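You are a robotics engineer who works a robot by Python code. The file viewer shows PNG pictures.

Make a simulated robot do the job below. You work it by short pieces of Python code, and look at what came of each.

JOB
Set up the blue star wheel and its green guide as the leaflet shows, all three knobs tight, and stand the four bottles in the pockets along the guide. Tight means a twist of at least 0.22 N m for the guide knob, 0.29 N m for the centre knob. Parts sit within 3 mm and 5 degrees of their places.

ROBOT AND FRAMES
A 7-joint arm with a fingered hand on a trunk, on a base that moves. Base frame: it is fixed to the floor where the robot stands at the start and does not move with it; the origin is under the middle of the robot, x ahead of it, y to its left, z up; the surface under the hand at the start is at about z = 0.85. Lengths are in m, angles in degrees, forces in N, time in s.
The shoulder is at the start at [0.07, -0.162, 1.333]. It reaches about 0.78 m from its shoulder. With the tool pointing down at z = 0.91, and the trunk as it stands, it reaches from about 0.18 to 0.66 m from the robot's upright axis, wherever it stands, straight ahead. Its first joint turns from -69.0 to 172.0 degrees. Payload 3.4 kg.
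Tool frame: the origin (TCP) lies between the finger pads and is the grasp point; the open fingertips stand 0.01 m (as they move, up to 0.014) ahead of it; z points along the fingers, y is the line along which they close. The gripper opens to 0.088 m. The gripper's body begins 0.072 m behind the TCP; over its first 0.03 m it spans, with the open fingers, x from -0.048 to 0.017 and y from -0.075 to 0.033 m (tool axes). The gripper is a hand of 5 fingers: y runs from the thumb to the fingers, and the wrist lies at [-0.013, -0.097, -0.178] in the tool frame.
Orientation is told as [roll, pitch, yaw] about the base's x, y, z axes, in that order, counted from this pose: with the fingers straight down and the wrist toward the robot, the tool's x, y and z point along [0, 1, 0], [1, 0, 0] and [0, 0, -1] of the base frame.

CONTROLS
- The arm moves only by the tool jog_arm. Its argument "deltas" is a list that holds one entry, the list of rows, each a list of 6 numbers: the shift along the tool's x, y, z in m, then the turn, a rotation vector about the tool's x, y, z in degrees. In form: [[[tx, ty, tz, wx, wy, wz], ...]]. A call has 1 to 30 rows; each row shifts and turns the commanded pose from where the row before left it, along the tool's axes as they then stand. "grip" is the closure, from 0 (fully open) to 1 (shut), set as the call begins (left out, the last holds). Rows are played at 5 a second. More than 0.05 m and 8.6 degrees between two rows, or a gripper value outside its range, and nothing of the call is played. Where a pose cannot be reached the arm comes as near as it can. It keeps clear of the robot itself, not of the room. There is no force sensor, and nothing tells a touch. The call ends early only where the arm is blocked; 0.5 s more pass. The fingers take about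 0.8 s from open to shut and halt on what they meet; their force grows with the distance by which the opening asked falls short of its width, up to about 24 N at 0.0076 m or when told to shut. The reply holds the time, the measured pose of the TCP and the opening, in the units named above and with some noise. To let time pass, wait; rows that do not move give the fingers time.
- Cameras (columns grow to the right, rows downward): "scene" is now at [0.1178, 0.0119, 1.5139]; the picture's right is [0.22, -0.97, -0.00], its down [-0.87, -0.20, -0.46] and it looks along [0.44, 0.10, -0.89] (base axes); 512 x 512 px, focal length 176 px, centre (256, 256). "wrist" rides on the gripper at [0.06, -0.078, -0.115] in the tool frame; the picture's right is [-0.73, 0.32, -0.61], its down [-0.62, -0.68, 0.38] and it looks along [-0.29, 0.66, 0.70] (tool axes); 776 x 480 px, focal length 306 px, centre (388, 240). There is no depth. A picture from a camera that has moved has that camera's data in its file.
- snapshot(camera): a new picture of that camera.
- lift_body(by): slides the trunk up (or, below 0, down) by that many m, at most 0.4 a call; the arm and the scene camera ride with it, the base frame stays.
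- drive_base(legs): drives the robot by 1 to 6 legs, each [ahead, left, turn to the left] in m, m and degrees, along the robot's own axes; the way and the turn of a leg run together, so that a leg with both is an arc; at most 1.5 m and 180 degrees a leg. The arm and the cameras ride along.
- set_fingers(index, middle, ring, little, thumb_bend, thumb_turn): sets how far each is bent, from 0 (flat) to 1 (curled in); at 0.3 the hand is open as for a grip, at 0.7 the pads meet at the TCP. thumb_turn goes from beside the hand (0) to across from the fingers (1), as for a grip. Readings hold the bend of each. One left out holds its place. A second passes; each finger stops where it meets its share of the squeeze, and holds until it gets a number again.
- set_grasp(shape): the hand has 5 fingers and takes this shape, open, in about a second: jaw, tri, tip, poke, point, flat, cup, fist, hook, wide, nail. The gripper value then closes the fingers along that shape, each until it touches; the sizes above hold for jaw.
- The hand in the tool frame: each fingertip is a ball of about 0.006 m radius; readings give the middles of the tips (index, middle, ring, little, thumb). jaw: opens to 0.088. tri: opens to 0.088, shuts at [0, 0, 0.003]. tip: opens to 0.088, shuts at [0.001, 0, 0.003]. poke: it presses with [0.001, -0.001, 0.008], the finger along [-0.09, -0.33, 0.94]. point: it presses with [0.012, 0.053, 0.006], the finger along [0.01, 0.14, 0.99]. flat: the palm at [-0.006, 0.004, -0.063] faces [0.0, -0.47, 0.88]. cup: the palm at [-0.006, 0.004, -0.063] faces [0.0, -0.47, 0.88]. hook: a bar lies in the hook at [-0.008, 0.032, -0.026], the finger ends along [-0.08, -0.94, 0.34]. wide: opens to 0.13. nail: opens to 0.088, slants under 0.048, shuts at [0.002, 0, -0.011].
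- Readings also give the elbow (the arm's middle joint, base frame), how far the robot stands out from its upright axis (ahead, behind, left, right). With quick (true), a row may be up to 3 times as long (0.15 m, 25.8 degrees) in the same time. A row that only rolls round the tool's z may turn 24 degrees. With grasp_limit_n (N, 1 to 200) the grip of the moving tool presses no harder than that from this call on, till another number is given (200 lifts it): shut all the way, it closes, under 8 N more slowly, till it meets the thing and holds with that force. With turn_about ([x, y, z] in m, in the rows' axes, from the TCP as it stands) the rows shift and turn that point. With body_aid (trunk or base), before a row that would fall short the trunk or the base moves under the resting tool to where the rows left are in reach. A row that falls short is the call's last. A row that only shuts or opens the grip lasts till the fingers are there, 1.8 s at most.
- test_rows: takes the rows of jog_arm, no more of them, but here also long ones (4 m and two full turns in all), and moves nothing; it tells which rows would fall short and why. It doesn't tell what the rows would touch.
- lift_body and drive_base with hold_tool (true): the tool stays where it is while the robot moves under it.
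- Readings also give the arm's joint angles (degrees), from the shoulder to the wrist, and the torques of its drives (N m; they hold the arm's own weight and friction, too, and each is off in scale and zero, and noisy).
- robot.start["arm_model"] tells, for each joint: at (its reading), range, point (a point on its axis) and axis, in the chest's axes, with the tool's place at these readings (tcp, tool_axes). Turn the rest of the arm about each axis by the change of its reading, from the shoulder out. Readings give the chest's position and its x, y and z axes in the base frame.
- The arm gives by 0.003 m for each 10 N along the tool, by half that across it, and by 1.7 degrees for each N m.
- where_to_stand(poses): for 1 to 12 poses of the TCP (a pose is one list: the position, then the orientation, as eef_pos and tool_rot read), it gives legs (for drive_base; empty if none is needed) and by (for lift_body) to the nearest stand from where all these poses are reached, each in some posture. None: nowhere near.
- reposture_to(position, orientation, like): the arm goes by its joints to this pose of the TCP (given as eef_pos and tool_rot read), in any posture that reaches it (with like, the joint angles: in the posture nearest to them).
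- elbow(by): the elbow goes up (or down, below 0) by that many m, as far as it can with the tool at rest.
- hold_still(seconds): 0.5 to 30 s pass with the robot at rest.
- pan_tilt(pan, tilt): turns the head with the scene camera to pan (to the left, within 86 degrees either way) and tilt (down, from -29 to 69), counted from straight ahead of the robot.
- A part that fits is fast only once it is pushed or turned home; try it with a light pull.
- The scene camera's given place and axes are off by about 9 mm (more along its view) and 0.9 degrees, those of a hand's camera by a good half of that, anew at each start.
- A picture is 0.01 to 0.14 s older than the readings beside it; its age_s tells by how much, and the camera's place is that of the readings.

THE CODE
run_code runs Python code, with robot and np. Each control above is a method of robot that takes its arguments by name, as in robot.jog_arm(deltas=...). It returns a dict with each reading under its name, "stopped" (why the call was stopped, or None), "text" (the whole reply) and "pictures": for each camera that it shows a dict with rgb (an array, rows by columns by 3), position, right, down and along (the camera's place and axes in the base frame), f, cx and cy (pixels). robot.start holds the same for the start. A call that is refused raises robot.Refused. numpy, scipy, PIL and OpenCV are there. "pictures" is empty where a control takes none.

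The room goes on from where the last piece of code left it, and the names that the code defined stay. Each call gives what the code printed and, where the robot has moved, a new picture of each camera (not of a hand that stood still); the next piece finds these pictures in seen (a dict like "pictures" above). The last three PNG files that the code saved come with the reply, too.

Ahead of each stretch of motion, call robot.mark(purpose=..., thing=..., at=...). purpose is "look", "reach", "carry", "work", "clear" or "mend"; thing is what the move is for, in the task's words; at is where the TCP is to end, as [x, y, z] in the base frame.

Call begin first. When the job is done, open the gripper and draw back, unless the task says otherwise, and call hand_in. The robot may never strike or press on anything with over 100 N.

Request:
begin()

```text
The code runs in /workdir/runs/start0.
time_s: 0.0
eef_pos: [0.4775, -0.3316, 1.125]
tool_rot: [0.2, 0.0, -0.1]
grip_width: 0.0878
shape: jaw
bend: [0.3, 0.3, 0.3, 0.3, 0.3, 0.97]
fingertips: [[0.0049, 0.0477, 0.0018], [-0.0093, 0.0494, 0.0026], [-0.0232, 0.0502, -0.0001], [-0.0361, 0.0479, -0.0165], [-0.001, -0.0502, 0.0013]]
joint angles: [89.7, 80.7, -95.7, 114.2, -116.6, 55.0, -137.6]
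joint torques: [6.26, 0.15, 5.35, 0.51, -0.26, -0.33, 0.01]
elbow: [0.1476, -0.4626, 1.3307]
trunk travel left (down, up): [-0.819, 0.121]
robot x, y, heading: [-0.0018, 0.0006, 0.1]
stands out: [0.541, 0.261, 0.261, 0.529]
chest position: [-0.0002, -0.0039, 1.3335]
chest axes: [[1.0, 0.0, -0.0003], [0.0, 1.0, 0.0023], [0.0003, -0.0023, 1.0]]
head pan, tilt: [12.9, 62.9]
at 0 s; pictures: scene, wrist
```

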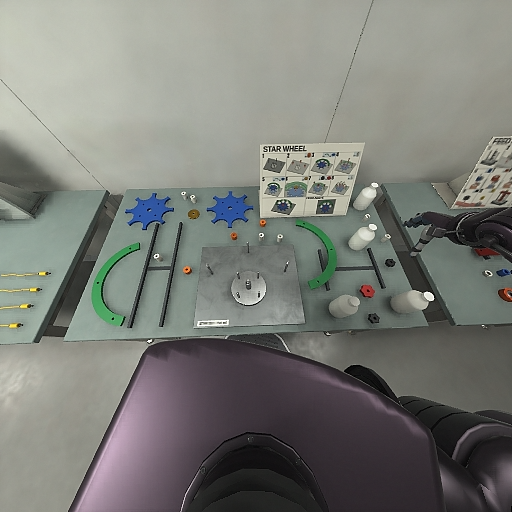

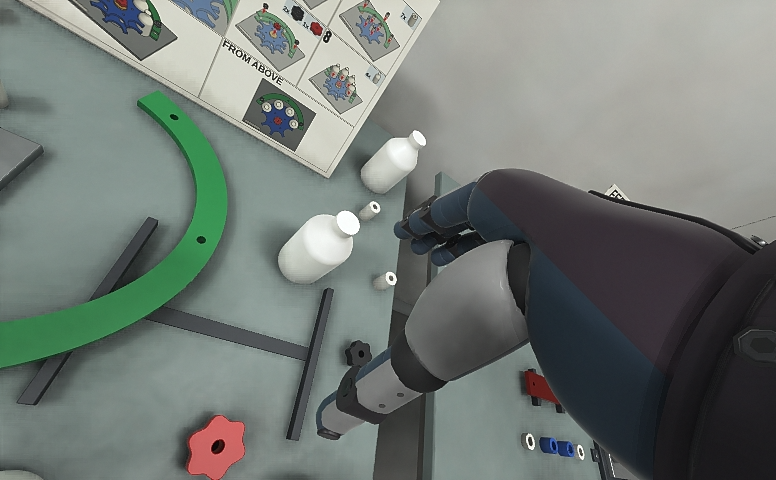

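```python
from PIL import Image
import cv2, json
st=robot.start
print(st.keys())
print(st['arm_model'])
for k,p in st['pictures'].items():
    print(k,{a:b for a,b in p.items() if a!='rgb'})
def crop(p,box,s,name):
    im=Image.fromarray(p['rgb'] if isinstance(p,dict) else p).crop(box)
    im=im.resize((int(im.width*s),int(im.height*s)),Image.LANCZOS); im.save(name)
crop(st['pictures']['scene'],(250,135,380,225),8,'a.png')
crop(st['pictures']['scene'],(60,170,260,345),6,'b.png')
crop(st['pictures']['scene'],(240,170,450,345),6,'c.png')
```

```text
dict_keys(['stopped', 'text', 'time_s', 'eef_pos', 'tool_rot', 'grip_width', 'shape', 'bend', 'fingertips', 'joint angles', 'joint torques', 'elbow', 'trunk travel left (down, up)', 'robot x, y, heading', 'stands out', 'chest position', 'chest axes', 'head pan, tilt', 'pictures', 'arm_model'])
{'at': [89.71, 80.66, -95.74, 114.2, -116.65, 54.96, -137.58], 'range': [[-66.0, 170.0], [-23.0, 147.0], [-147.0, 147.0], [2.0, 144.0], [-164.0, 164.0], [-81.0, 81.0], [-172.0, 172.0]], 'point': [[0.0696, -0.092, 0.0002], [0.0696, -0.1586, 0.0004], [0.0846, -0.25, 0.0005], [0.1477, -0.4588, -0.0021], [0.2326, -0.4366, -0.0114], [0.3797, -0.3387, -0.0285], [0.4128, -0.3388, -0.0724]], 'axis': [[0.0, -1.0, 0.0023], [-0.0048, -0.0023, -1.0], [0.1622, -0.9868, 0.0015], [0.1034, 0.0185, 0.9945], [0.8286, 0.5515, -0.0964], [-0.5382, 0.7371, -0.4088], [0.6021, -0.0032, -0.7984]], 'slides': [False, False, False, False, False, False, False], 'tcp': [0.4766, -0.3267, -0.2063], 'tool_axes': [[0.0007, 1.0, -0.0035], [1.0, -0.0007, 0.0003], [0.0003, -0.0035, -1.0]]}
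scene {'position': array([0.1178, 0.0119, 1.5139]), 'right': array([ 0.2227, -0.9749, -0.0023]), 'down': array([-0.868 , -0.1972, -0.4556]), 'along': array([ 0.4437,  0.1035, -0.8902]), 'f': 175.7, 'cx': 256.0, 'cy': 256.0, 'age_s': 0.085}
wrist {'position': array([ 0.3993, -0.271 ,  1.2393]), 'right': array([ 0.3222, -0.7258,  0.6078]), 'down': array([-0.6812, -0.6236, -0.3834]), 'along': array([ 0.6574, -0.2905, -0.6954]), 'f': 306.1, 'cx': 388.0, 'cy': 240.0, 'age_s': 0.107}
at 0 s; pictures: a.png, b.png, c.png
```

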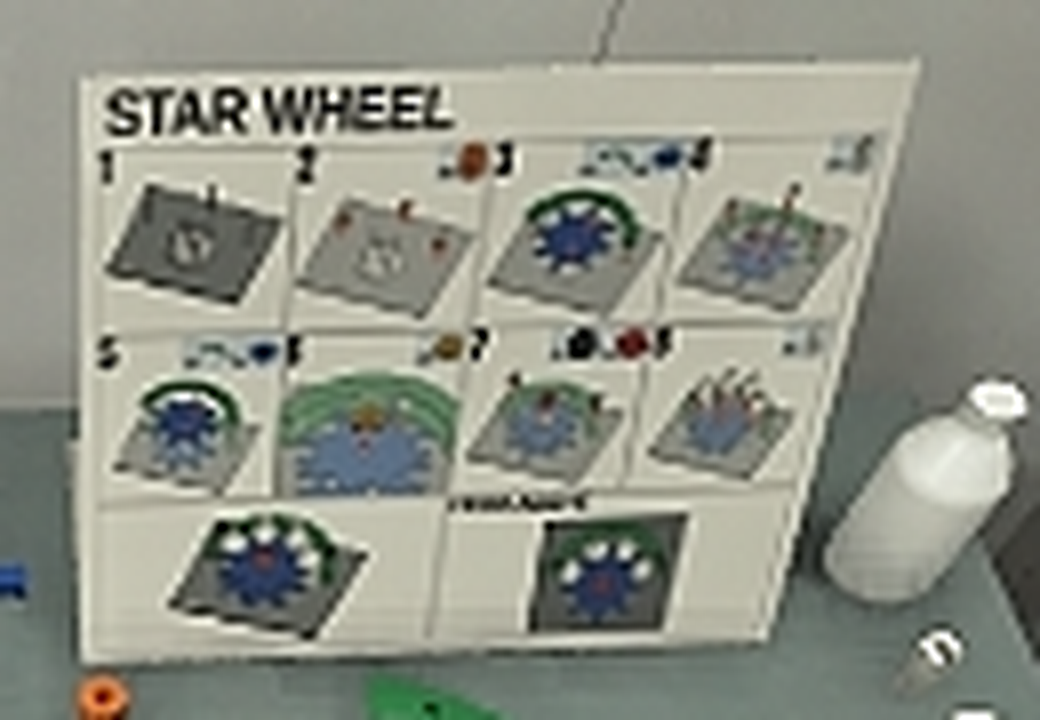

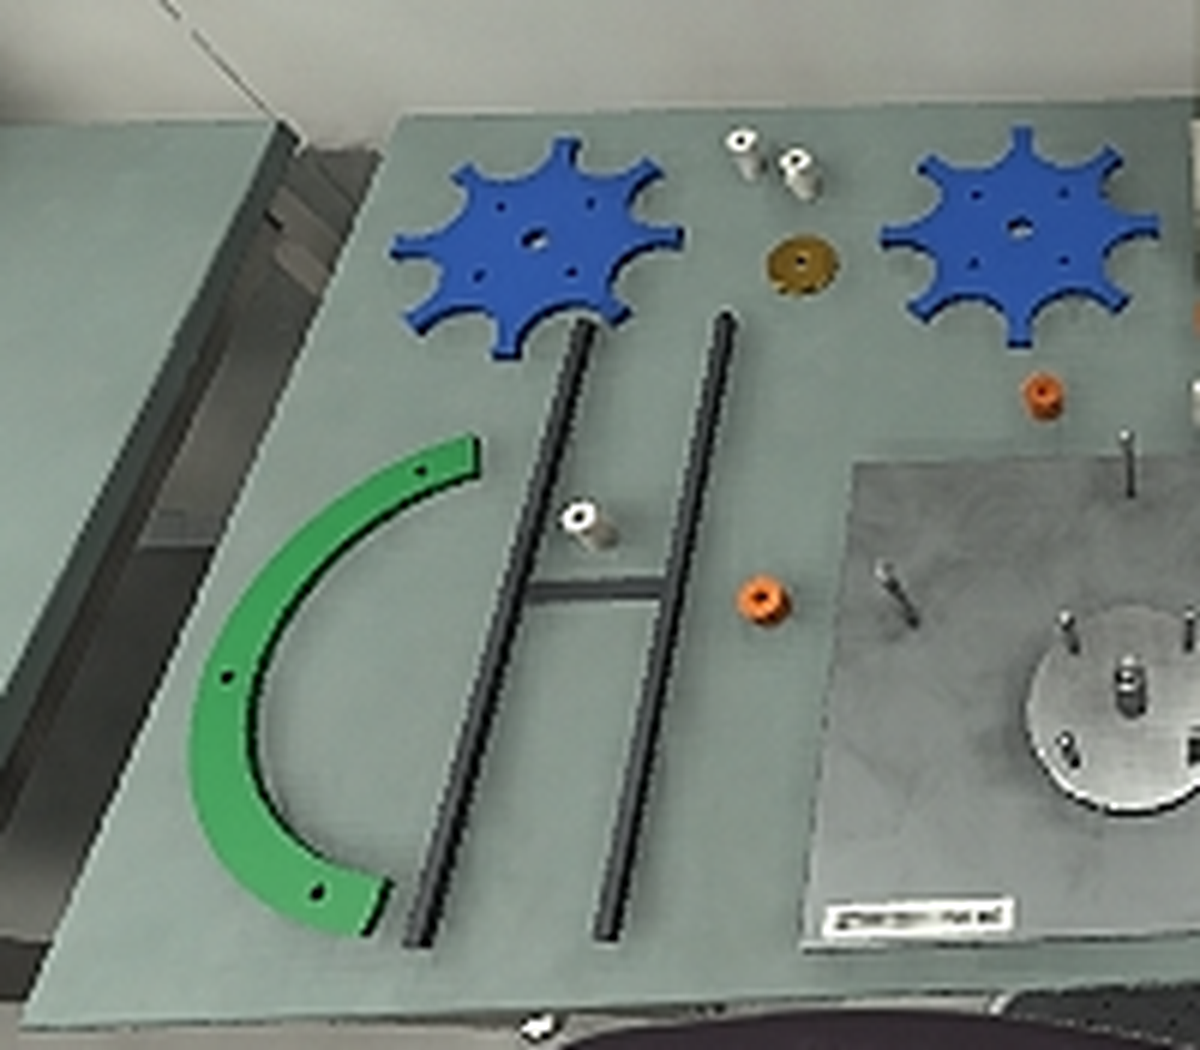

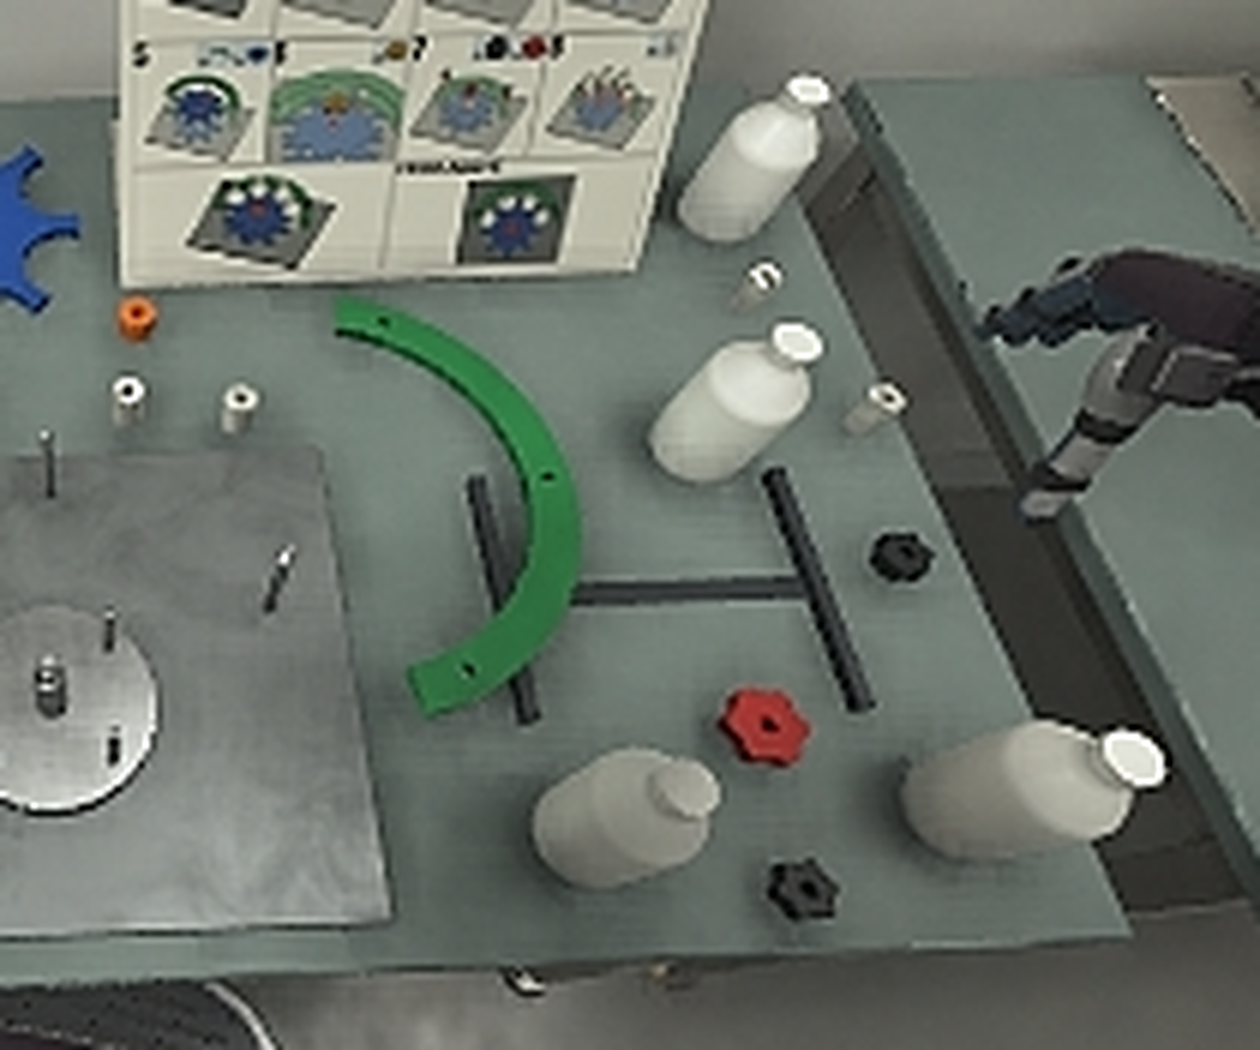

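```python
crop(st['pictures']['wrist'],(60,0,450,190),4,'a.png')
crop(st['pictures']['wrist'],(0,80,450,480),3,'b.png')
r=robot.snapshot(camera='scene')
print(r['text'])
print({a:b for a,b in r['pictures']['scene'].items() if a!='rgb'})
import inspect
print([m for m in dir(robot) if not m.startswith('_')])
```

```text
taken
{'position': array([0.1178, 0.0119, 1.5139]), 'right': array([ 0.2227, -0.9749, -0.0023]), 'down': array([-0.868 , -0.1972, -0.4556]), 'along': array([ 0.4437,  0.1035, -0.8902]), 'f': 175.7, 'cx': 256.0, 'cy': 256.0, 'age_s': 0.085}
['Refused', 'start']
at 0 s; pictures: a.png, b.png
```

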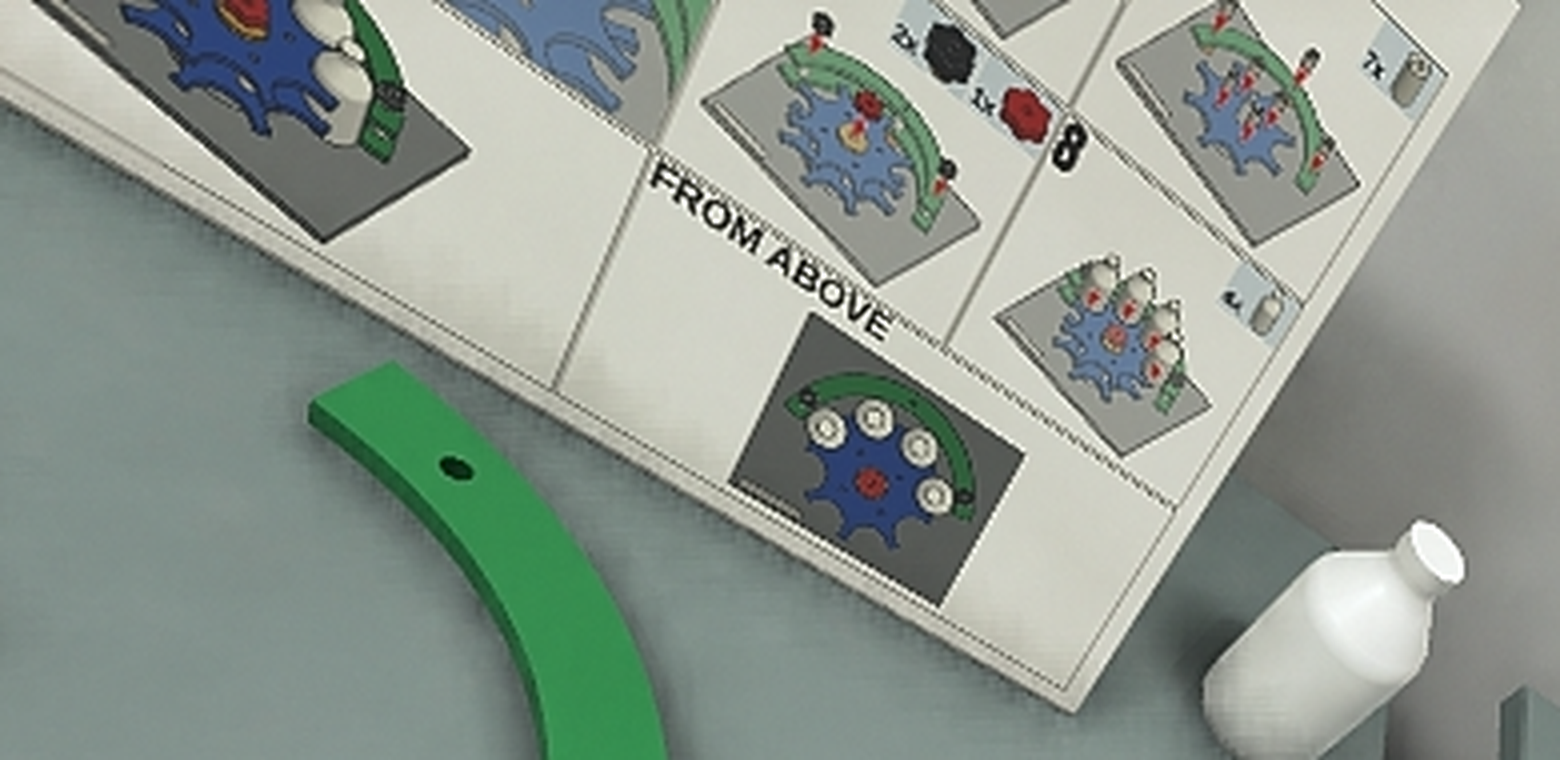

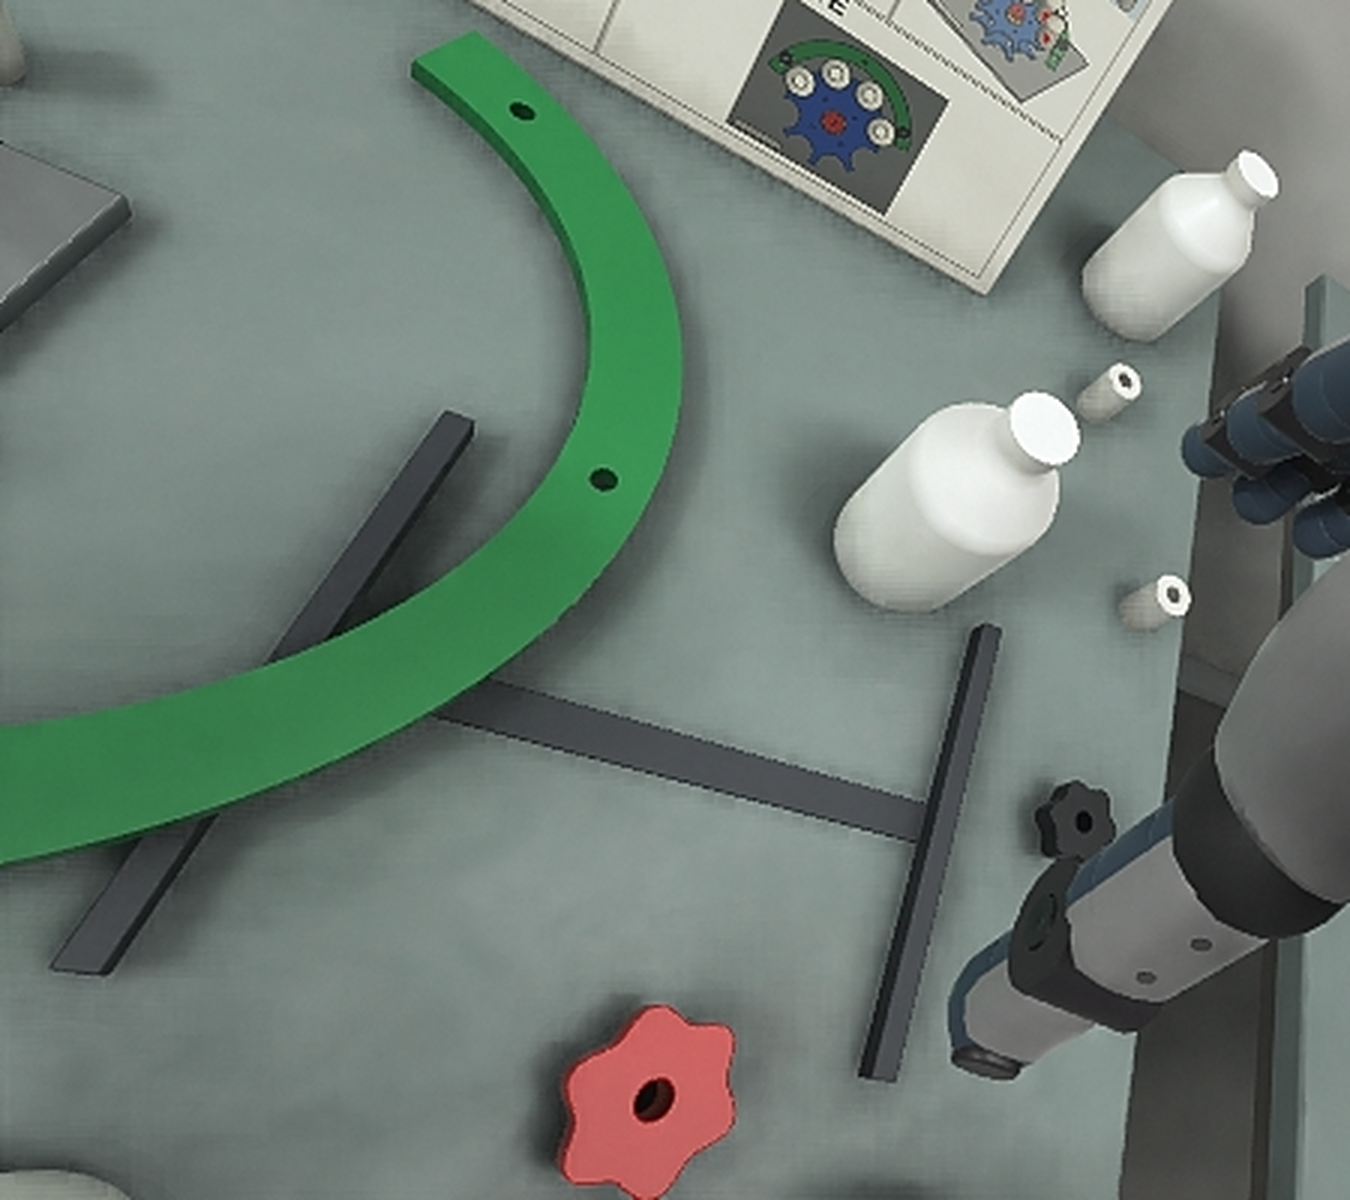

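```python
from scipy.spatial.transform import Rotation as Rot
from PIL import ImageDraw
def ray(p,u,v):
    d=p['along']+p['right']*(u-p['cx'])/p['f']+p['down']*(v-p['cy'])/p['f']
    return d/np.linalg.norm(d)
def onz(p,u,v,z):
    d=ray(p,u,v); return p['position']+d*(z-p['position'][2])/d[2]
def proj(p,X):
    X=np.asarray(X,float)-p['position']
    z=X@p['along']
    return np.stack([p['cx']+p['f']*(X@p['right'])/z,p['cy']+p['f']*(X@p['down'])/z],-1)
def ortho(p,z,xr,yr,res,name=None,grid=0.05,rgb=None):
    xs=np.arange(xr[1],xr[0],-res); ys=np.arange(yr[1],yr[0],-res)
    X,Y=np.meshgrid(xs,ys,indexing='ij')
    uv=proj(p,np.stack([X,Y,np.full_like(X,z)],-1)).astype(np.float32)
    im=cv2.remap(p['rgb'] if rgb is None else rgb,uv[...,0]-0.5,uv[...,1]-0.5,cv2.INTER_CUBIC)
    if name:
        I=Image.fromarray(im); d=ImageDraw.Draw(I,'RGBA')
        if grid:
            for x in np.arange(np.ceil(xr[0]/grid)*grid,xr[1],grid):
                r=(xr[1]-x)/res; d.line([(0,r),(I.width,r)],fill=(255,255,0,70)); d.text((2,r),f'{x:.3f}',fill=(255,0,0,255))
            for y in np.arange(np.ceil(yr[0]/grid)*grid,yr[1],grid):
                c=(yr[1]-y)/res; d.line([(c,0),(c,I.height)],fill=(255,255,0,70)); d.text((c,2),f'{y:.3f}',fill=(255,0,0,255))
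        I.save(name)
    return im
def tri(obs):
    A=np.zeros((3,3));b=np.zeros(3)
    for p,u,v in obs:
        d=ray(p,u,v);M=np.eye(3)-np.outer(d,d);A+=M;b+=M@p['position']
    X=np.linalg.solve(A,b)
    return X,[np.round(proj(p,X)-[u,v],1) for p,u,v in obs]
S0=st['pictures']['scene'];W0=st['pictures']['wrist']
ims=[robot.snapshot(camera='scene')['pictures']['scene']['rgb'].astype(float) for i in range(6)]
print(np.std(ims,0).mean())
ortho(S0,0.85,(0.1,0.85),(-0.55,0.85),0.001,'a.png')
ortho(W0,0.85,(0.1,0.85),(-0.55,0.25),0.001,'b.png')
```

```text
0.689460039163667
at 0 s; pictures: a.png, b.png
```

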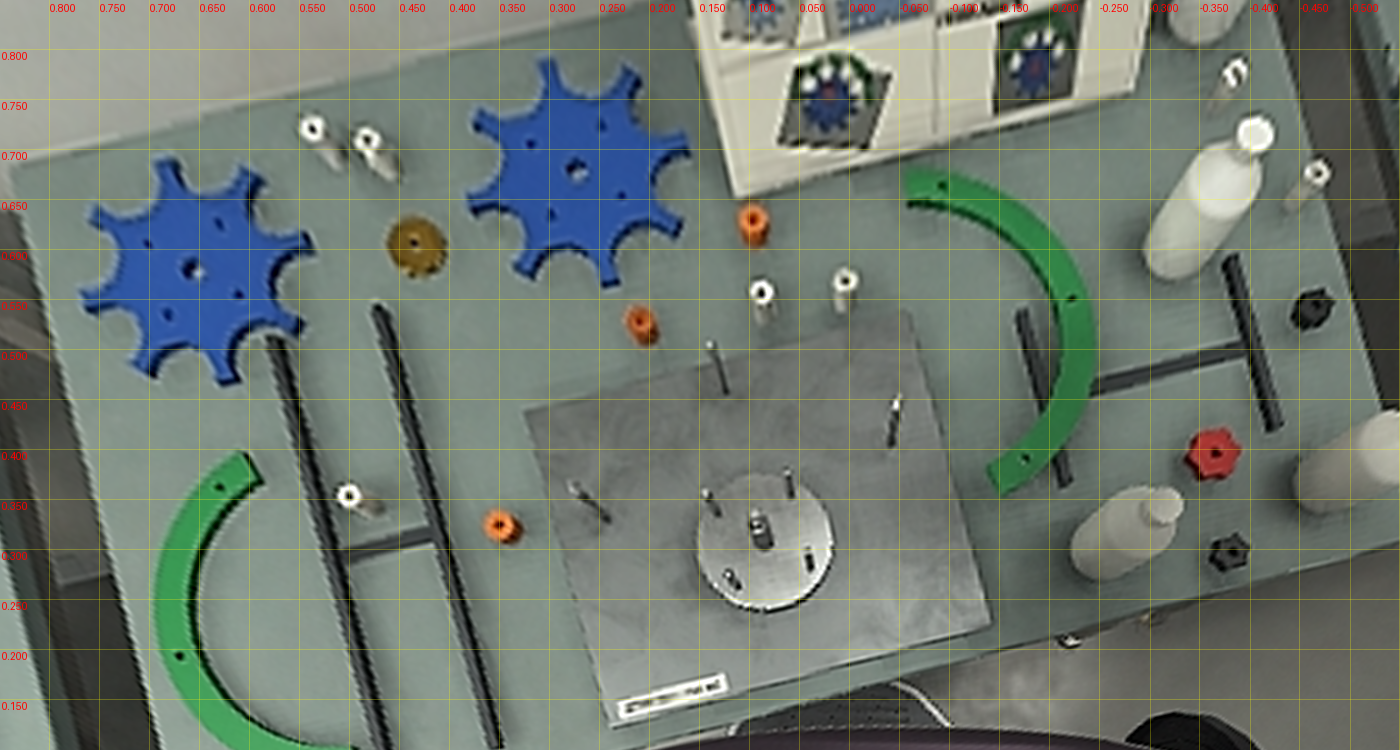

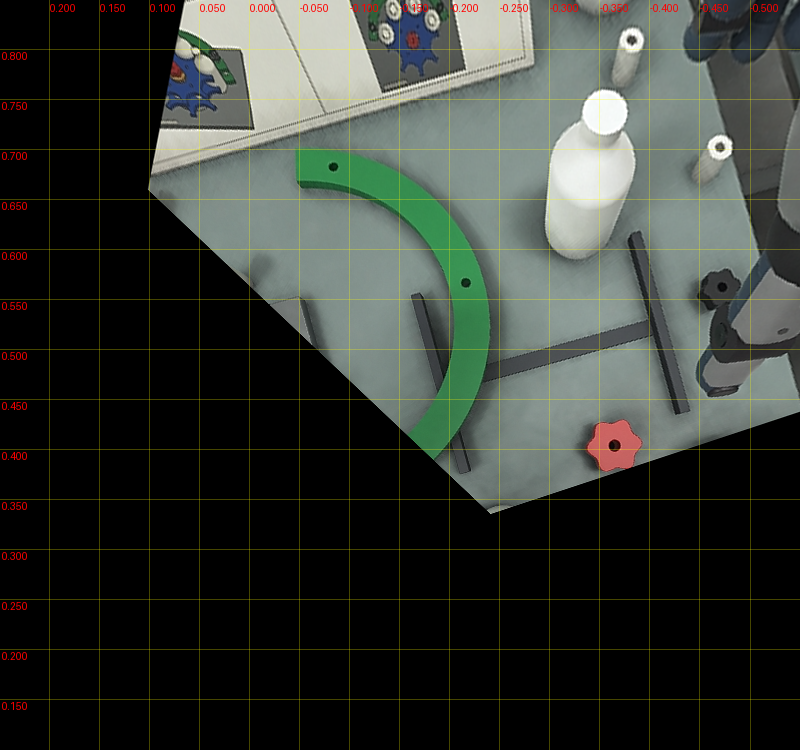

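```python
def sc(x,y): return (240+x/6,170+y/6)
def wr(x,y): return (x/3,80+y/3)
pts={'hole1':(sc(384,321),wr(522,110)),'hole2':(sc(547,477),wr(603,479)),'red':(sc(769,724),wr(653,1100)),
'bottle2':(sc(797,343),wr(1045,428)),'bottle1':(sc(808,90),wr(1258,175)),'sp1':(sc(765,275),wr(1125,380)),'sp2':(sc(887,397),wr(1173,595)),
'black':(sc(908,556),wr(1084,821)),'leafcorner':(sc(636,270),wr(986,293)),'platecorner':(sc(320,449),wr(124,195)),'rackend':(sc(862,708),wr(880,1078)),'rackend2':(sc(527,720),wr(80,970)),'rackend3':(sc(476,480),wr(458,416))}
for k,(a,b) in pts.items():
    X,e=tri([(S0,*a),(W0,*b)]); print(k,X.round(4),e)
```

```text
hole1 [ 0.6671 -0.0904  0.8601] [array([ 0.2, -1.7]), array([-3.6,  5.1])]
hole2 [ 0.5593 -0.2185  0.8512] [array([-0.4, -1.8]), array([-2.3,  6.3])]
red [ 0.4032 -0.3678  0.8416] [array([-0.6, -0.5]), array([0.8, 2.7])]
bottle2 [ 0.6093 -0.3252  0.9822] [array([ 0.7, -2.7]), array([-5.7,  7.5])]
bottle1 [ 0.8087 -0.338   1.0052] [array([ 1.9, -1.6]), array([-5.4,  1.8])]
sp1 [ 0.7516 -0.3656  0.8915] [array([ 1.2, -2.2]), array([-4.8,  4.2])]
sp2 [ 0.6956 -0.4724  0.8437] [array([-0. , -2.2]), array([-2.3,  5.4])]
black [ 0.588  -0.5091  0.7849] [array([-1. , -0.8]), array([1.1, 3.1])]
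leafcorner [ 0.7622 -0.282   0.8622] [array([ 0.7, -2. ]), array([-4. ,  4.2])]
platecorner [ 0.5439 -0.0558  0.856 ] [array([-0.2, -1.8]), array([-4. ,  7.3])]
rackend [ 0.4424 -0.4517  0.8074] [array([-0.2, -0.1]), array([0.3, 0.6])]
rackend2 [ 0.3746 -0.2157  0.8369] [array([-0.7, -0.9]), array([-0.5,  5.6])]
rackend3 [ 0.5468 -0.1688  0.8508] [array([-0.3, -2. ]), array([-3.1,  7.5])]
at 0 s; pictures: none, as the robot has not moved
```

```python
def sb(x,y): return (60+x/6,170+y/6)
for nm,uv in dict(nl=sb(20,1025),nr=sc(1131,935),fl=sb(402,115),plNL=sb(802,945),plNR=sc(393,915),plFR=sc(320,449),plFL=sb(853,463),leafL=sc(122,288),leafR=sc(636,270)).items():
    print(nm,onz(S0,*uv,0.85).round(3))
R0=np.array([[0,1,0],[1,0,0],[0,0,-1.]]).T
def R_of(rpy): return Rot.from_euler('xyz',rpy,degrees=True).as_matrix()@R0
def rpy_of(R): return Rot.from_matrix(R@R0.T).as_euler('xyz',degrees=True)
AM=st['arm_model']
q_at=np.array(AM['at']);qlim=np.array(AM['range']);Pj=np.array(AM['point']);Aj=np.array(AM['axis']);Aj/=np.linalg.norm(Aj,axis=1)[:,None]
Tt=np.array(AM['tcp']);Rt=np.array(AM['tool_axes']).T
def fk(q,full=False):
    R=np.eye(3);t=np.zeros(3);ps=[];ax=[]
    for i in range(7):
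        ps.append(R@Pj[i]+t);ax.append(R@Aj[i])
        Ri=Rot.from_rotvec(Aj[i]*np.radians(q[i]-q_at[i])).as_matrix()
        t=R@(Pj[i]-Ri@Pj[i])+t;R=R@Ri
    if full: return R@Tt+t,R@Rt,np.array(ps),np.array(ax)
    return R@Tt+t,R@Rt
def ik(p,R,q0,it=80):
    q=np.array(q0,float)
    for k in range(it):
        pp,RR,ps,ax=fk(q,True)
        e=np.r_[p-pp,0.3*Rot.from_matrix(R@RR.T).as_rotvec()]
        J=np.vstack([np.cross(ax,pp-ps).T,0.3*ax.T])
        mid=qlim.mean(1);hw=(qlim[:,1]-qlim[:,0])/2
        g=-((q-mid)/hw)**5*0.15
        Jp=J.T@np.linalg.inv(J@J.T+1e-4*np.eye(6))
        dq=Jp@e+(np.eye(7)-Jp@J)@g*(k<it-15)
        dq=np.degrees(dq);m=np.abs(dq).max()
        if m>15:dq*=15/m
        q=np.clip(q+dq,qlim[:,0]+2,qlim[:,1]-2)
    pp,RR=fk(q)
    return q,np.linalg.norm(p-pp),np.degrees(Rot.from_matrix(R@RR.T).magnitude())
ch=np.array([0,0,1.3335])
for P in [(0.32,-0.16,0.9),(0.32,0,0.9),(0.35,0.15,0.9),(0.48,-0.16,0.9),(0.48,0,0.9),(0.48,0.15,0.9),(0.65,-0.16,0.87),(0.65,0.0,0.87),(0.72,-0.16,0.87)]:
    s=''
    for sgn in(1,-1):
        q=q_at.copy();ok=[]
        for yaw in range(0,181*sgn,15*sgn):
            q,e,a=ik(np.array(P)-ch,R_of([0,0,yaw]),q,50)
            if e<0.002 and a<1: ok.append(yaw)
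        s+=str(ok)
    print(P,s)
```

```text
nl [-0.014  0.658  0.85 ]
nr [ 0.314 -0.564  0.85 ]
fl [0.684 0.842 0.85 ]
plNL [0.125 0.24  0.85 ]
plNR [ 0.229 -0.142  0.85 ]
plFR [ 0.539 -0.058  0.85 ]
plFL [0.439 0.328 0.85 ]
leafL [0.652 0.114 0.85 ]
leafR [ 0.761 -0.284  0.85 ]
(0.32, -0.16, 0.9) [30, 45, 60, 75][-90, -105, -120, -135, -150, -165, -180]
(0.32, 0, 0.9) [60, 75, 90][-60, -75, -90, -105, -120, -135, -150, -165, -180]
(0.35, 0.15, 0.9) [0, 15, 30, 60, 75, 90][0]
(0.48, -0.16, 0.9) [15, 30, 45][-15, -30, -45, -60, -75, -90, -105, -120]
(0.48, 0, 0.9) [0, 15, 30, 45, 60][0, -15, -30, -45, -60, -75]
(0.48, 0.15, 0.9) [0, 15, 30, 45, 60][0, -15, -30]
(0.65, -0.16, 0.87) [0][0, -15, -30]
(0.65, 0.0, 0.87) [][]
(0.72, -0.16, 0.87) [][]
at 0 s; pictures: none, as the robot has not moved
```

```python
from scipy.optimize import least_squares
def rv(a,t):
    K=np.array([[0,-a[2],a[1]],[a[2],0,-a[0]],[-a[1],a[0],0]]);return np.eye(3)+np.sin(t)*K+(1-np.cos(t))*K@K
def fk(q,full=False):
    R=np.eye(3);t=np.zeros(3);ps=[];ax=[]
    for i in range(7):
        ps.append(R@Pj[i]+t);ax.append(R@Aj[i])
        Ri=rv(Aj[i],np.radians(q[i]-q_at[i]))
        t=R@(Pj[i]-Ri@Pj[i])+t;R=R@Ri
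    if full: return R@Tt+t,R@Rt,np.array(ps),np.array(ax)
    return R@Tt+t,R@Rt
def ik(p,R,q0,w=2e-5):
    q0=np.clip(q0,qlim[:,0]+2.1,qlim[:,1]-2.1)
    def f(q):
        pp,RR=fk(q)
        return np.r_[pp-p,0.3*Rot.from_matrix(RR@R.T).as_rotvec(),w*(q-q0)]
    def jac(q):
        pp,RR,ps,ax=fk(q,True)
        return np.vstack([np.cross(ax,pp-ps).T*np.pi/180,0.3*ax.T*np.pi/180,w*np.eye(7)])
    s=least_squares(f,q0,jac,bounds=(qlim[:,0]+2,qlim[:,1]-2),max_nfev=40)
    r=s.fun
    return s.x,np.linalg.norm(r[:3]),np.degrees(np.linalg.norm(r[3:6])/0.3)
for zc in (1.3335,1.25):
  ch=np.array([0,0,zc]);print(zc)
  for P in [(0.32,-0.16,0.9),(0.32,0,0.9),(0.35,0.15,0.9),(0.48,-0.16,0.9),(0.48,0,0.9),(0.48,0.15,0.9),(0.65,-0.16,0.87),(0.65,0.0,0.87),(0.72,-0.16,0.87)]:
    s=''
    for sgn in(1,-1):
        q=q_at.copy();ok=[]
        for yaw in range(0,181*sgn,15*sgn):
            q,e,a=ik(np.array(P)-ch,R_of([0,0,yaw]),q)
            if yaw==0 and sgn==1: s+=str(q.round())
            if e<0.002 and a<1: ok.append(yaw)
        s+=str(ok)
    print(P,s)
```

```text
1.3335
(0.32, -0.16, 0.9) [ -25.   19.    1.  128. -162.   65. -170.][30, 45, 60, 75][-105, -120, -135, -150, -165, -180]
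(0.32, 0, 0.9) [  80.    2. -145.  120. -157.   79.  -32.][60, 75, 90][-60, -75, -90, -105, -120, -135, -150, -165, -180]
(0.35, 0.15, 0.9) [  74.  -16. -132.   94. -143.   79.  -44.][0, 15, 30, 45, 60, 75, 90, 105][0, -180]
(0.48, -0.16, 0.9) [  53.   47.  -93.  102. -162.   55.  -98.][0, 15, 30, 45, 60][0, -15, -30, -45, -60, -75, -90, -105, -120, -135]
(0.48, 0, 0.9) [  58.   22. -100.   94. -162.   70.  -87.][0, 15, 30, 45, 60, 75][0, -15, -30, -45, -60, -75, -90]
(0.48, 0.15, 0.9) [  58.   -5. -101.   70. -157.   72.  -85.][0, 15, 30, 45, 60][0, -15, -30]
(0.65, -0.16, 0.87) [  61.   17.  -97.   34. -121.   26. -139.][0][0, -15, -30]
(0.65, 0.0, 0.87) [  59.   -9.  -84.   12. -137.   30. -135.][][]
(0.72, -0.16, 0.87) [  62.    6.  -97.   11.  -97.   22. -165.][][]
1.25
(0.32, -0.16, 0.9) [   4.   58.  -38.  142. -162.   79. -119.][30, 45, 60][-90, -105, -120, -135, -150, -165, -180]
(0.32, 0, 0.9) [  99.   -6. -145.  135. -146.   79.  -20.][15, 45, 60, 75, 90][-15, -30, -45, -60, -75, -90, -105, -120, -135, -150, -165, -180]
(0.35, 0.15, 0.9) [  92.  -18. -128.  106. -130.   79.  -40.][0, 15, 30, 45, 60, 75, 90, 105][0, -180]
(0.48, -0.16, 0.9) [  65.   53.  -95.  115. -153.   63. -100.][0, 15, 30, 45][0, -15, -30, -45, -60, -75, -90, -105, -120]
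(0.48, 0, 0.9) [  68.   25.  -99.  107. -152.   79.  -87.][0, 15, 30, 45, 60][0, -15, -30, -45, -60, -75, -90]
(0.48, 0.15, 0.9) [  72.   -3. -104.   83. -144.   79.  -80.][0, 15, 30, 45, 60][0, -15, -30]
(0.65, -0.16, 0.87) [  70.   28.  -97.   59. -128.   40. -127.][0, 15][0, -15, -30, -45, -60]
(0.65, 0.0, 0.87) [  70.    6.  -98.   48. -133.   47. -116.][0, 15, 30][0, -15, -30]
(0.72, -0.16, 0.87) [  70.    7.  -90.   12.  -99.   32. -170.][][]
at 0 s; pictures: none, as the robot has not moved
```

```python
q_fl=q_at.copy();q_fl[4]+=180;q_fl[5]*=-1;q_fl[6]+=180
print(q_fl,fk(q_fl)[0],fk(q_at)[0])
for zc in (1.3335,):
  ch=np.array([0,0,zc]);print(zc)
  for P in [(0.32,-0.16,0.9),(0.32,0,0.9),(0.38,-0.1,0.9),(0.35,0.15,0.9),(0.48,-0.16,0.9),(0.48,0,0.9),(0.48,0.15,0.9),(0.6,-0.16,0.87),(0.65,-0.16,0.87),(0.45,-0.4,0.87)]:
    s=''
    for sgn in(1,-1):
        q=q_fl.copy();ok=[]
        for yaw in range(0,181*sgn,15*sgn):
            q,e,a=ik(np.array(P)-ch,R_of([0,0,yaw]),q)
            if yaw in(0,60) and sgn==1: s+=str(q.round())
            if e<0.002 and a<1: ok.append(yaw)
        s+=str(ok)
    print(P,s)
r=robot.where_to_stand(poses=[[0.31,0.085,0.92,0,0,15],[0.46,0.125,0.9,0,0,15],[0.33,0.245,0.9,0,0,15],[0.405,-0.04,0.9,0,0,15],[0.62,0.097,0.86,0,0,15]]);print(r['text'])
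```

```text
[ 89.71  80.66 -95.74 114.2   63.35 -54.96  42.42] [ 0.47661362 -0.32682539 -0.20631094] [ 0.4766 -0.3267 -0.2063]
1.3335
(0.32, -0.16, 0.9) [  41.   58. -102.  129.   -7.  -71.   98.][  73.   62. -133.  118.    5.  -16.   54.][0, 15, 30, 45, 60, 75, 90, 105, 120, 135, 150, 165, 180][0, -15, -30, -45, -60]
(0.32, 0, 0.9) [  80.    2. -145.  120.   23.  -79.  148.][  81.   21. -145.  119.   -8.  -41.   99.][15, 30, 45, 60, 75, 90, 105, 120, 135, 150, 165, 180][]
(0.38, -0.1, 0.9) [ 46.  45. -98. 120.   4. -75.  95.][  75.   47. -129.  110.   17.  -18.   53.][0, 15, 30, 45, 60, 75, 90, 105, 120, 135, 150, 165, 180][0, -15]
(0.35, 0.15, 0.9) [  74.  -16. -132.   94.   38.  -79.  136.][  86.  -10. -145.   99.    8.  -36.  113.][0, 15, 30, 45, 60, 75, 90, 105, 120, 135, 150, 165, 180][0]
(0.48, -0.16, 0.9) [ 53.  48. -94. 102.  17. -55.  83.][  87.   38. -145.   84.   26.    9.   57.][0, 15, 30, 45, 60, 75, 90, 105, 120, 135, 150][0, -15, -30, -45, -60, -75, -90, -105, -120]
(0.48, 0, 0.9) [ 56.  22. -97.  94.  17. -71.  91.][  81.   21. -133.   86.   40.  -10.   51.][0, 15, 30, 45, 60, 75, 90, 105, 120, 135][0, -15, -30, -45, -60, -75, -90]
(0.48, 0.15, 0.9) [  58.   -5. -101.   70.   23.  -72.   95.][  75.   -0. -124.   69.   57.  -19.   41.][0, 15, 30, 45, 60, 75, 90, 105][0, -15, -30]
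(0.6, -0.16, 0.87) [ 58.  29. -94.  61.  35. -36.  64.][ 58.  14. -69.  12. 115. -52. -88.][0, 15, 30, 45][0, -15, -30, -45, -60]
(0.65, -0.16, 0.87) [ 61.  17. -97.  34.  59. -26.  41.][ 60.  13. -72.  12. 115. -49. -86.][0, 15][0, -15, -30]
(0.45, -0.4, 0.87) [ 44.  68. -89.  79.  36. -14.  55.][  66.   50. -137.   39.   11.   52.   56.][0, 15, 30, 45, 60, 75][0, -15, -30, -45, -60, -75, -90, -105, -120, -135, -150]
legs: [[0.075, 0.075, 0.0], [0.0, 0.0, 15.0]]
by: 0.0
at 0 s; pictures: scene, wrist
```

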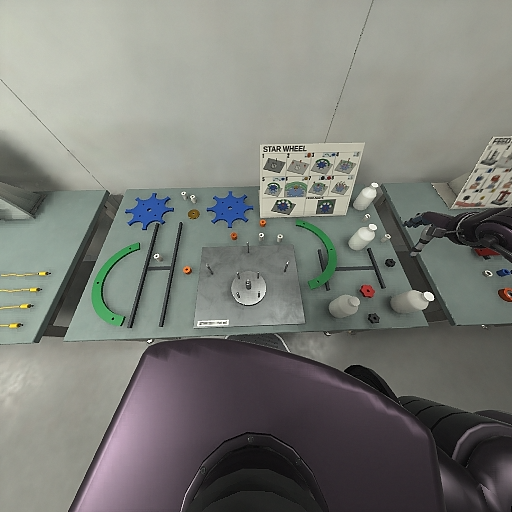

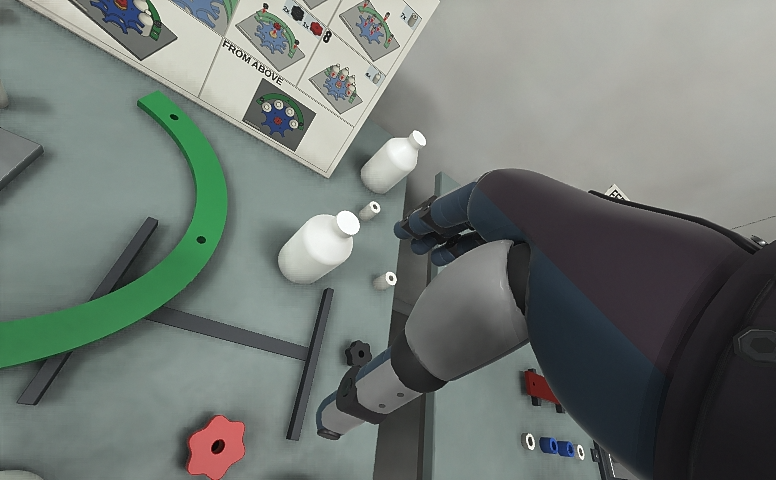

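```python
TH=np.radians(15.0)
RT=np.array([[np.cos(TH),-np.sin(TH),0],[np.sin(TH),np.cos(TH),0],[0,0,1]])
def T2B(u,v,z): return RT@np.array([u,v,z])
def B2T(p): return RT.T@np.asarray(p)
LOG=[]
def keep(r,tag=''):
    global last
    last=r
    for k,p in r.get('pictures',{}).items():
        p=dict(p);p['cam']=k;p['tag']=tag
        for a in('eef_pos','tool_rot','fingertips','robot x, y, heading','chest position','chest axes','head pan, tilt','joint angles','grip_width'):
            p[a]=r.get(a)
        LOG.append(p)
    return r
keep(st,'start')
robot.mark(purpose='reach',thing='orange spacer',at=list(T2B(0.4775,-0.18,1.125)))
r=keep(robot.drive_base(legs=[[-0.02,0.149,15]]),'drive1');print(r['text'])
print(r['pictures'].keys())
```

```text
time_s: 1.8
eef_pos: [0.5067, -0.049, 1.1252]
tool_rot: [-0.1, -0.1, 15.1]
grip_width: 0.0878
shape: jaw
bend: [0.3, 0.3, 0.3, 0.3, 0.3, 0.97]
fingertips: [[0.0049, 0.0477, 0.0018], [-0.0093, 0.0494, 0.0026], [-0.0232, 0.0502, -0.0001], [-0.0361, 0.0479, -0.0165], [-0.001, -0.0502, 0.0013]]
joint angles: [89.7, 80.7, -95.7, 114.3, -116.6, 55.0, -137.6]
joint torques: [6.02, 0.84, 5.28, 0.09, -0.19, -0.39, -0.02]
elbow: [0.2233, -0.2588, 1.33]
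trunk travel left (down, up): [-0.819, 0.121]
robot x, y, heading: [-0.0408, 0.1423, 14.5]
stands out: [0.541, 0.261, 0.261, 0.527]
chest position: [-0.0387, 0.1442, 1.3327]
chest axes: [[0.9655, 0.2604, -0.0002], [-0.2604, 0.9655, 0.0012], [0.0005, -0.0011, 1.0]]
head pan, tilt: [12.9, 62.9]
dict_keys([])
at 2 s; pictures: scene, wrist
```

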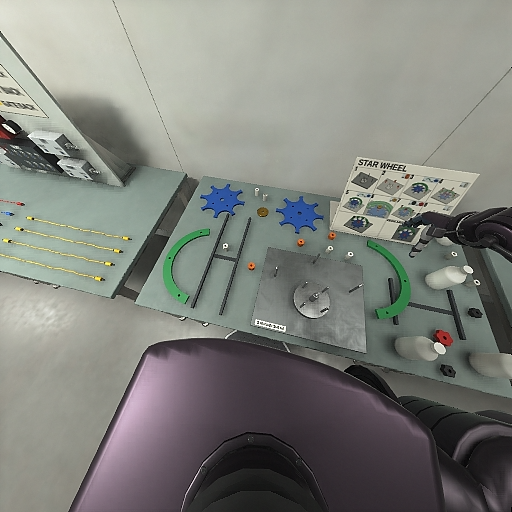

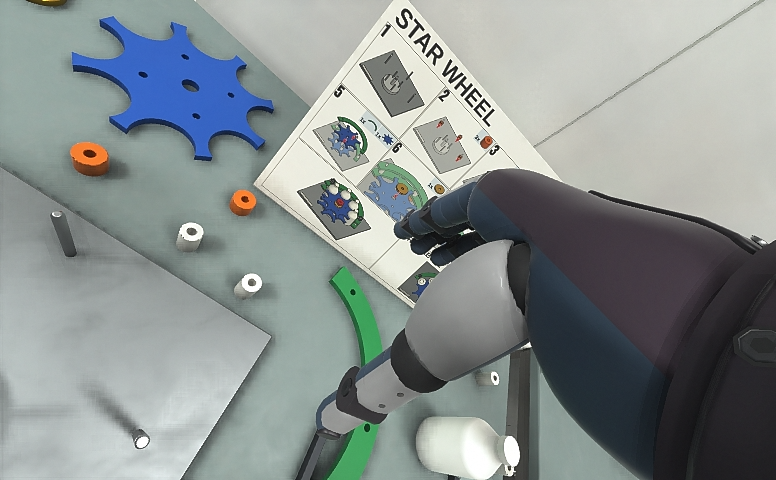

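```python
def snap(cam='wrist',tag=''):
    r=robot.snapshot(camera=cam);p=dict(r['pictures'][cam]);p['cam']=cam;p['tag']=tag
    for a in('eef_pos','tool_rot','fingertips','robot x, y, heading','chest position','chest axes','head pan, tilt','joint angles','grip_width'):
        p[a]=r.get(a,last.get(a))
    LOG.append(p);return p
W1=snap('wrist','w1');S1=snap('scene','s1')
print({a:b for a,b in W1.items() if a!='rgb'})
def lookat(p,X,fov,size=1000,name=None,up=(0,0,1)):
    a=np.array(X)-p['position'];a/=np.linalg.norm(a);rr=np.cross(a,up);rr/=np.linalg.norm(rr);dd=np.cross(a,rr)
    f=size/2/np.tan(np.radians(fov/2))
    U,V=np.meshgrid(np.arange(size)+.5,np.arange(size)+.5)
    D=a+rr*((U-size/2)/f)[...,None]+dd*((V-size/2)/f)[...,None]
    uv=proj(p,p['position']+D).astype(np.float32)
    im=cv2.remap(p['rgb'],uv[...,0]-.5,uv[...,1]-.5,cv2.INTER_LANCZOS4)
    if name: Image.fromarray(im).save(name)
    return dict(rgb=im,position=p['position'],along=a,right=rr,down=dd,f=f,cx=size/2,cy=size/2)
lookat(W1,W1['position']+ray(W1,390,130),45,1300,'a.png')
crop(W1,(30,0,330,320),4,'b.png')
```

```text
{'position': array([ 0.4165, -0.0102,  1.2406]), 'right': array([ 0.5   , -0.617 ,  0.6078]), 'down': array([-0.4953, -0.7793, -0.3837]), 'along': array([ 0.7104, -0.1092, -0.6953]), 'f': 306.1, 'cx': 388.0, 'cy': 240.0, 'age_s': 0.105, 'cam': 'wrist', 'tag': 'w1', 'eef_pos': [0.5067, -0.049, 1.1252], 'tool_rot': [-0.1, -0.1, 15.1], 'fingertips': [[0.0049, 0.0477, 0.0018], [-0.0093, 0.0494, 0.0026], [-0.0232, 0.0502, -0.0001], [-0.0361, 0.0479, -0.0165], [-0.001, -0.0502, 0.0013]], 'robot x, y, heading': [-0.0408, 0.1423, 14.5], 'chest position': [-0.0387, 0.1442, 1.3327], 'chest axes': [[0.9655, 0.2604, -0.0002], [-0.2604, 0.9655, 0.0012], [0.0005, -0.0011, 1.0]], 'head pan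, tilt': [12.9, 62.9], 'joint angles': [89.7, 80.7, -95.7, 114.3, -116.6, 55.0, -137.6], 'grip_width': 0.0878}
at 2 s; pictures: a.png, b.png
```

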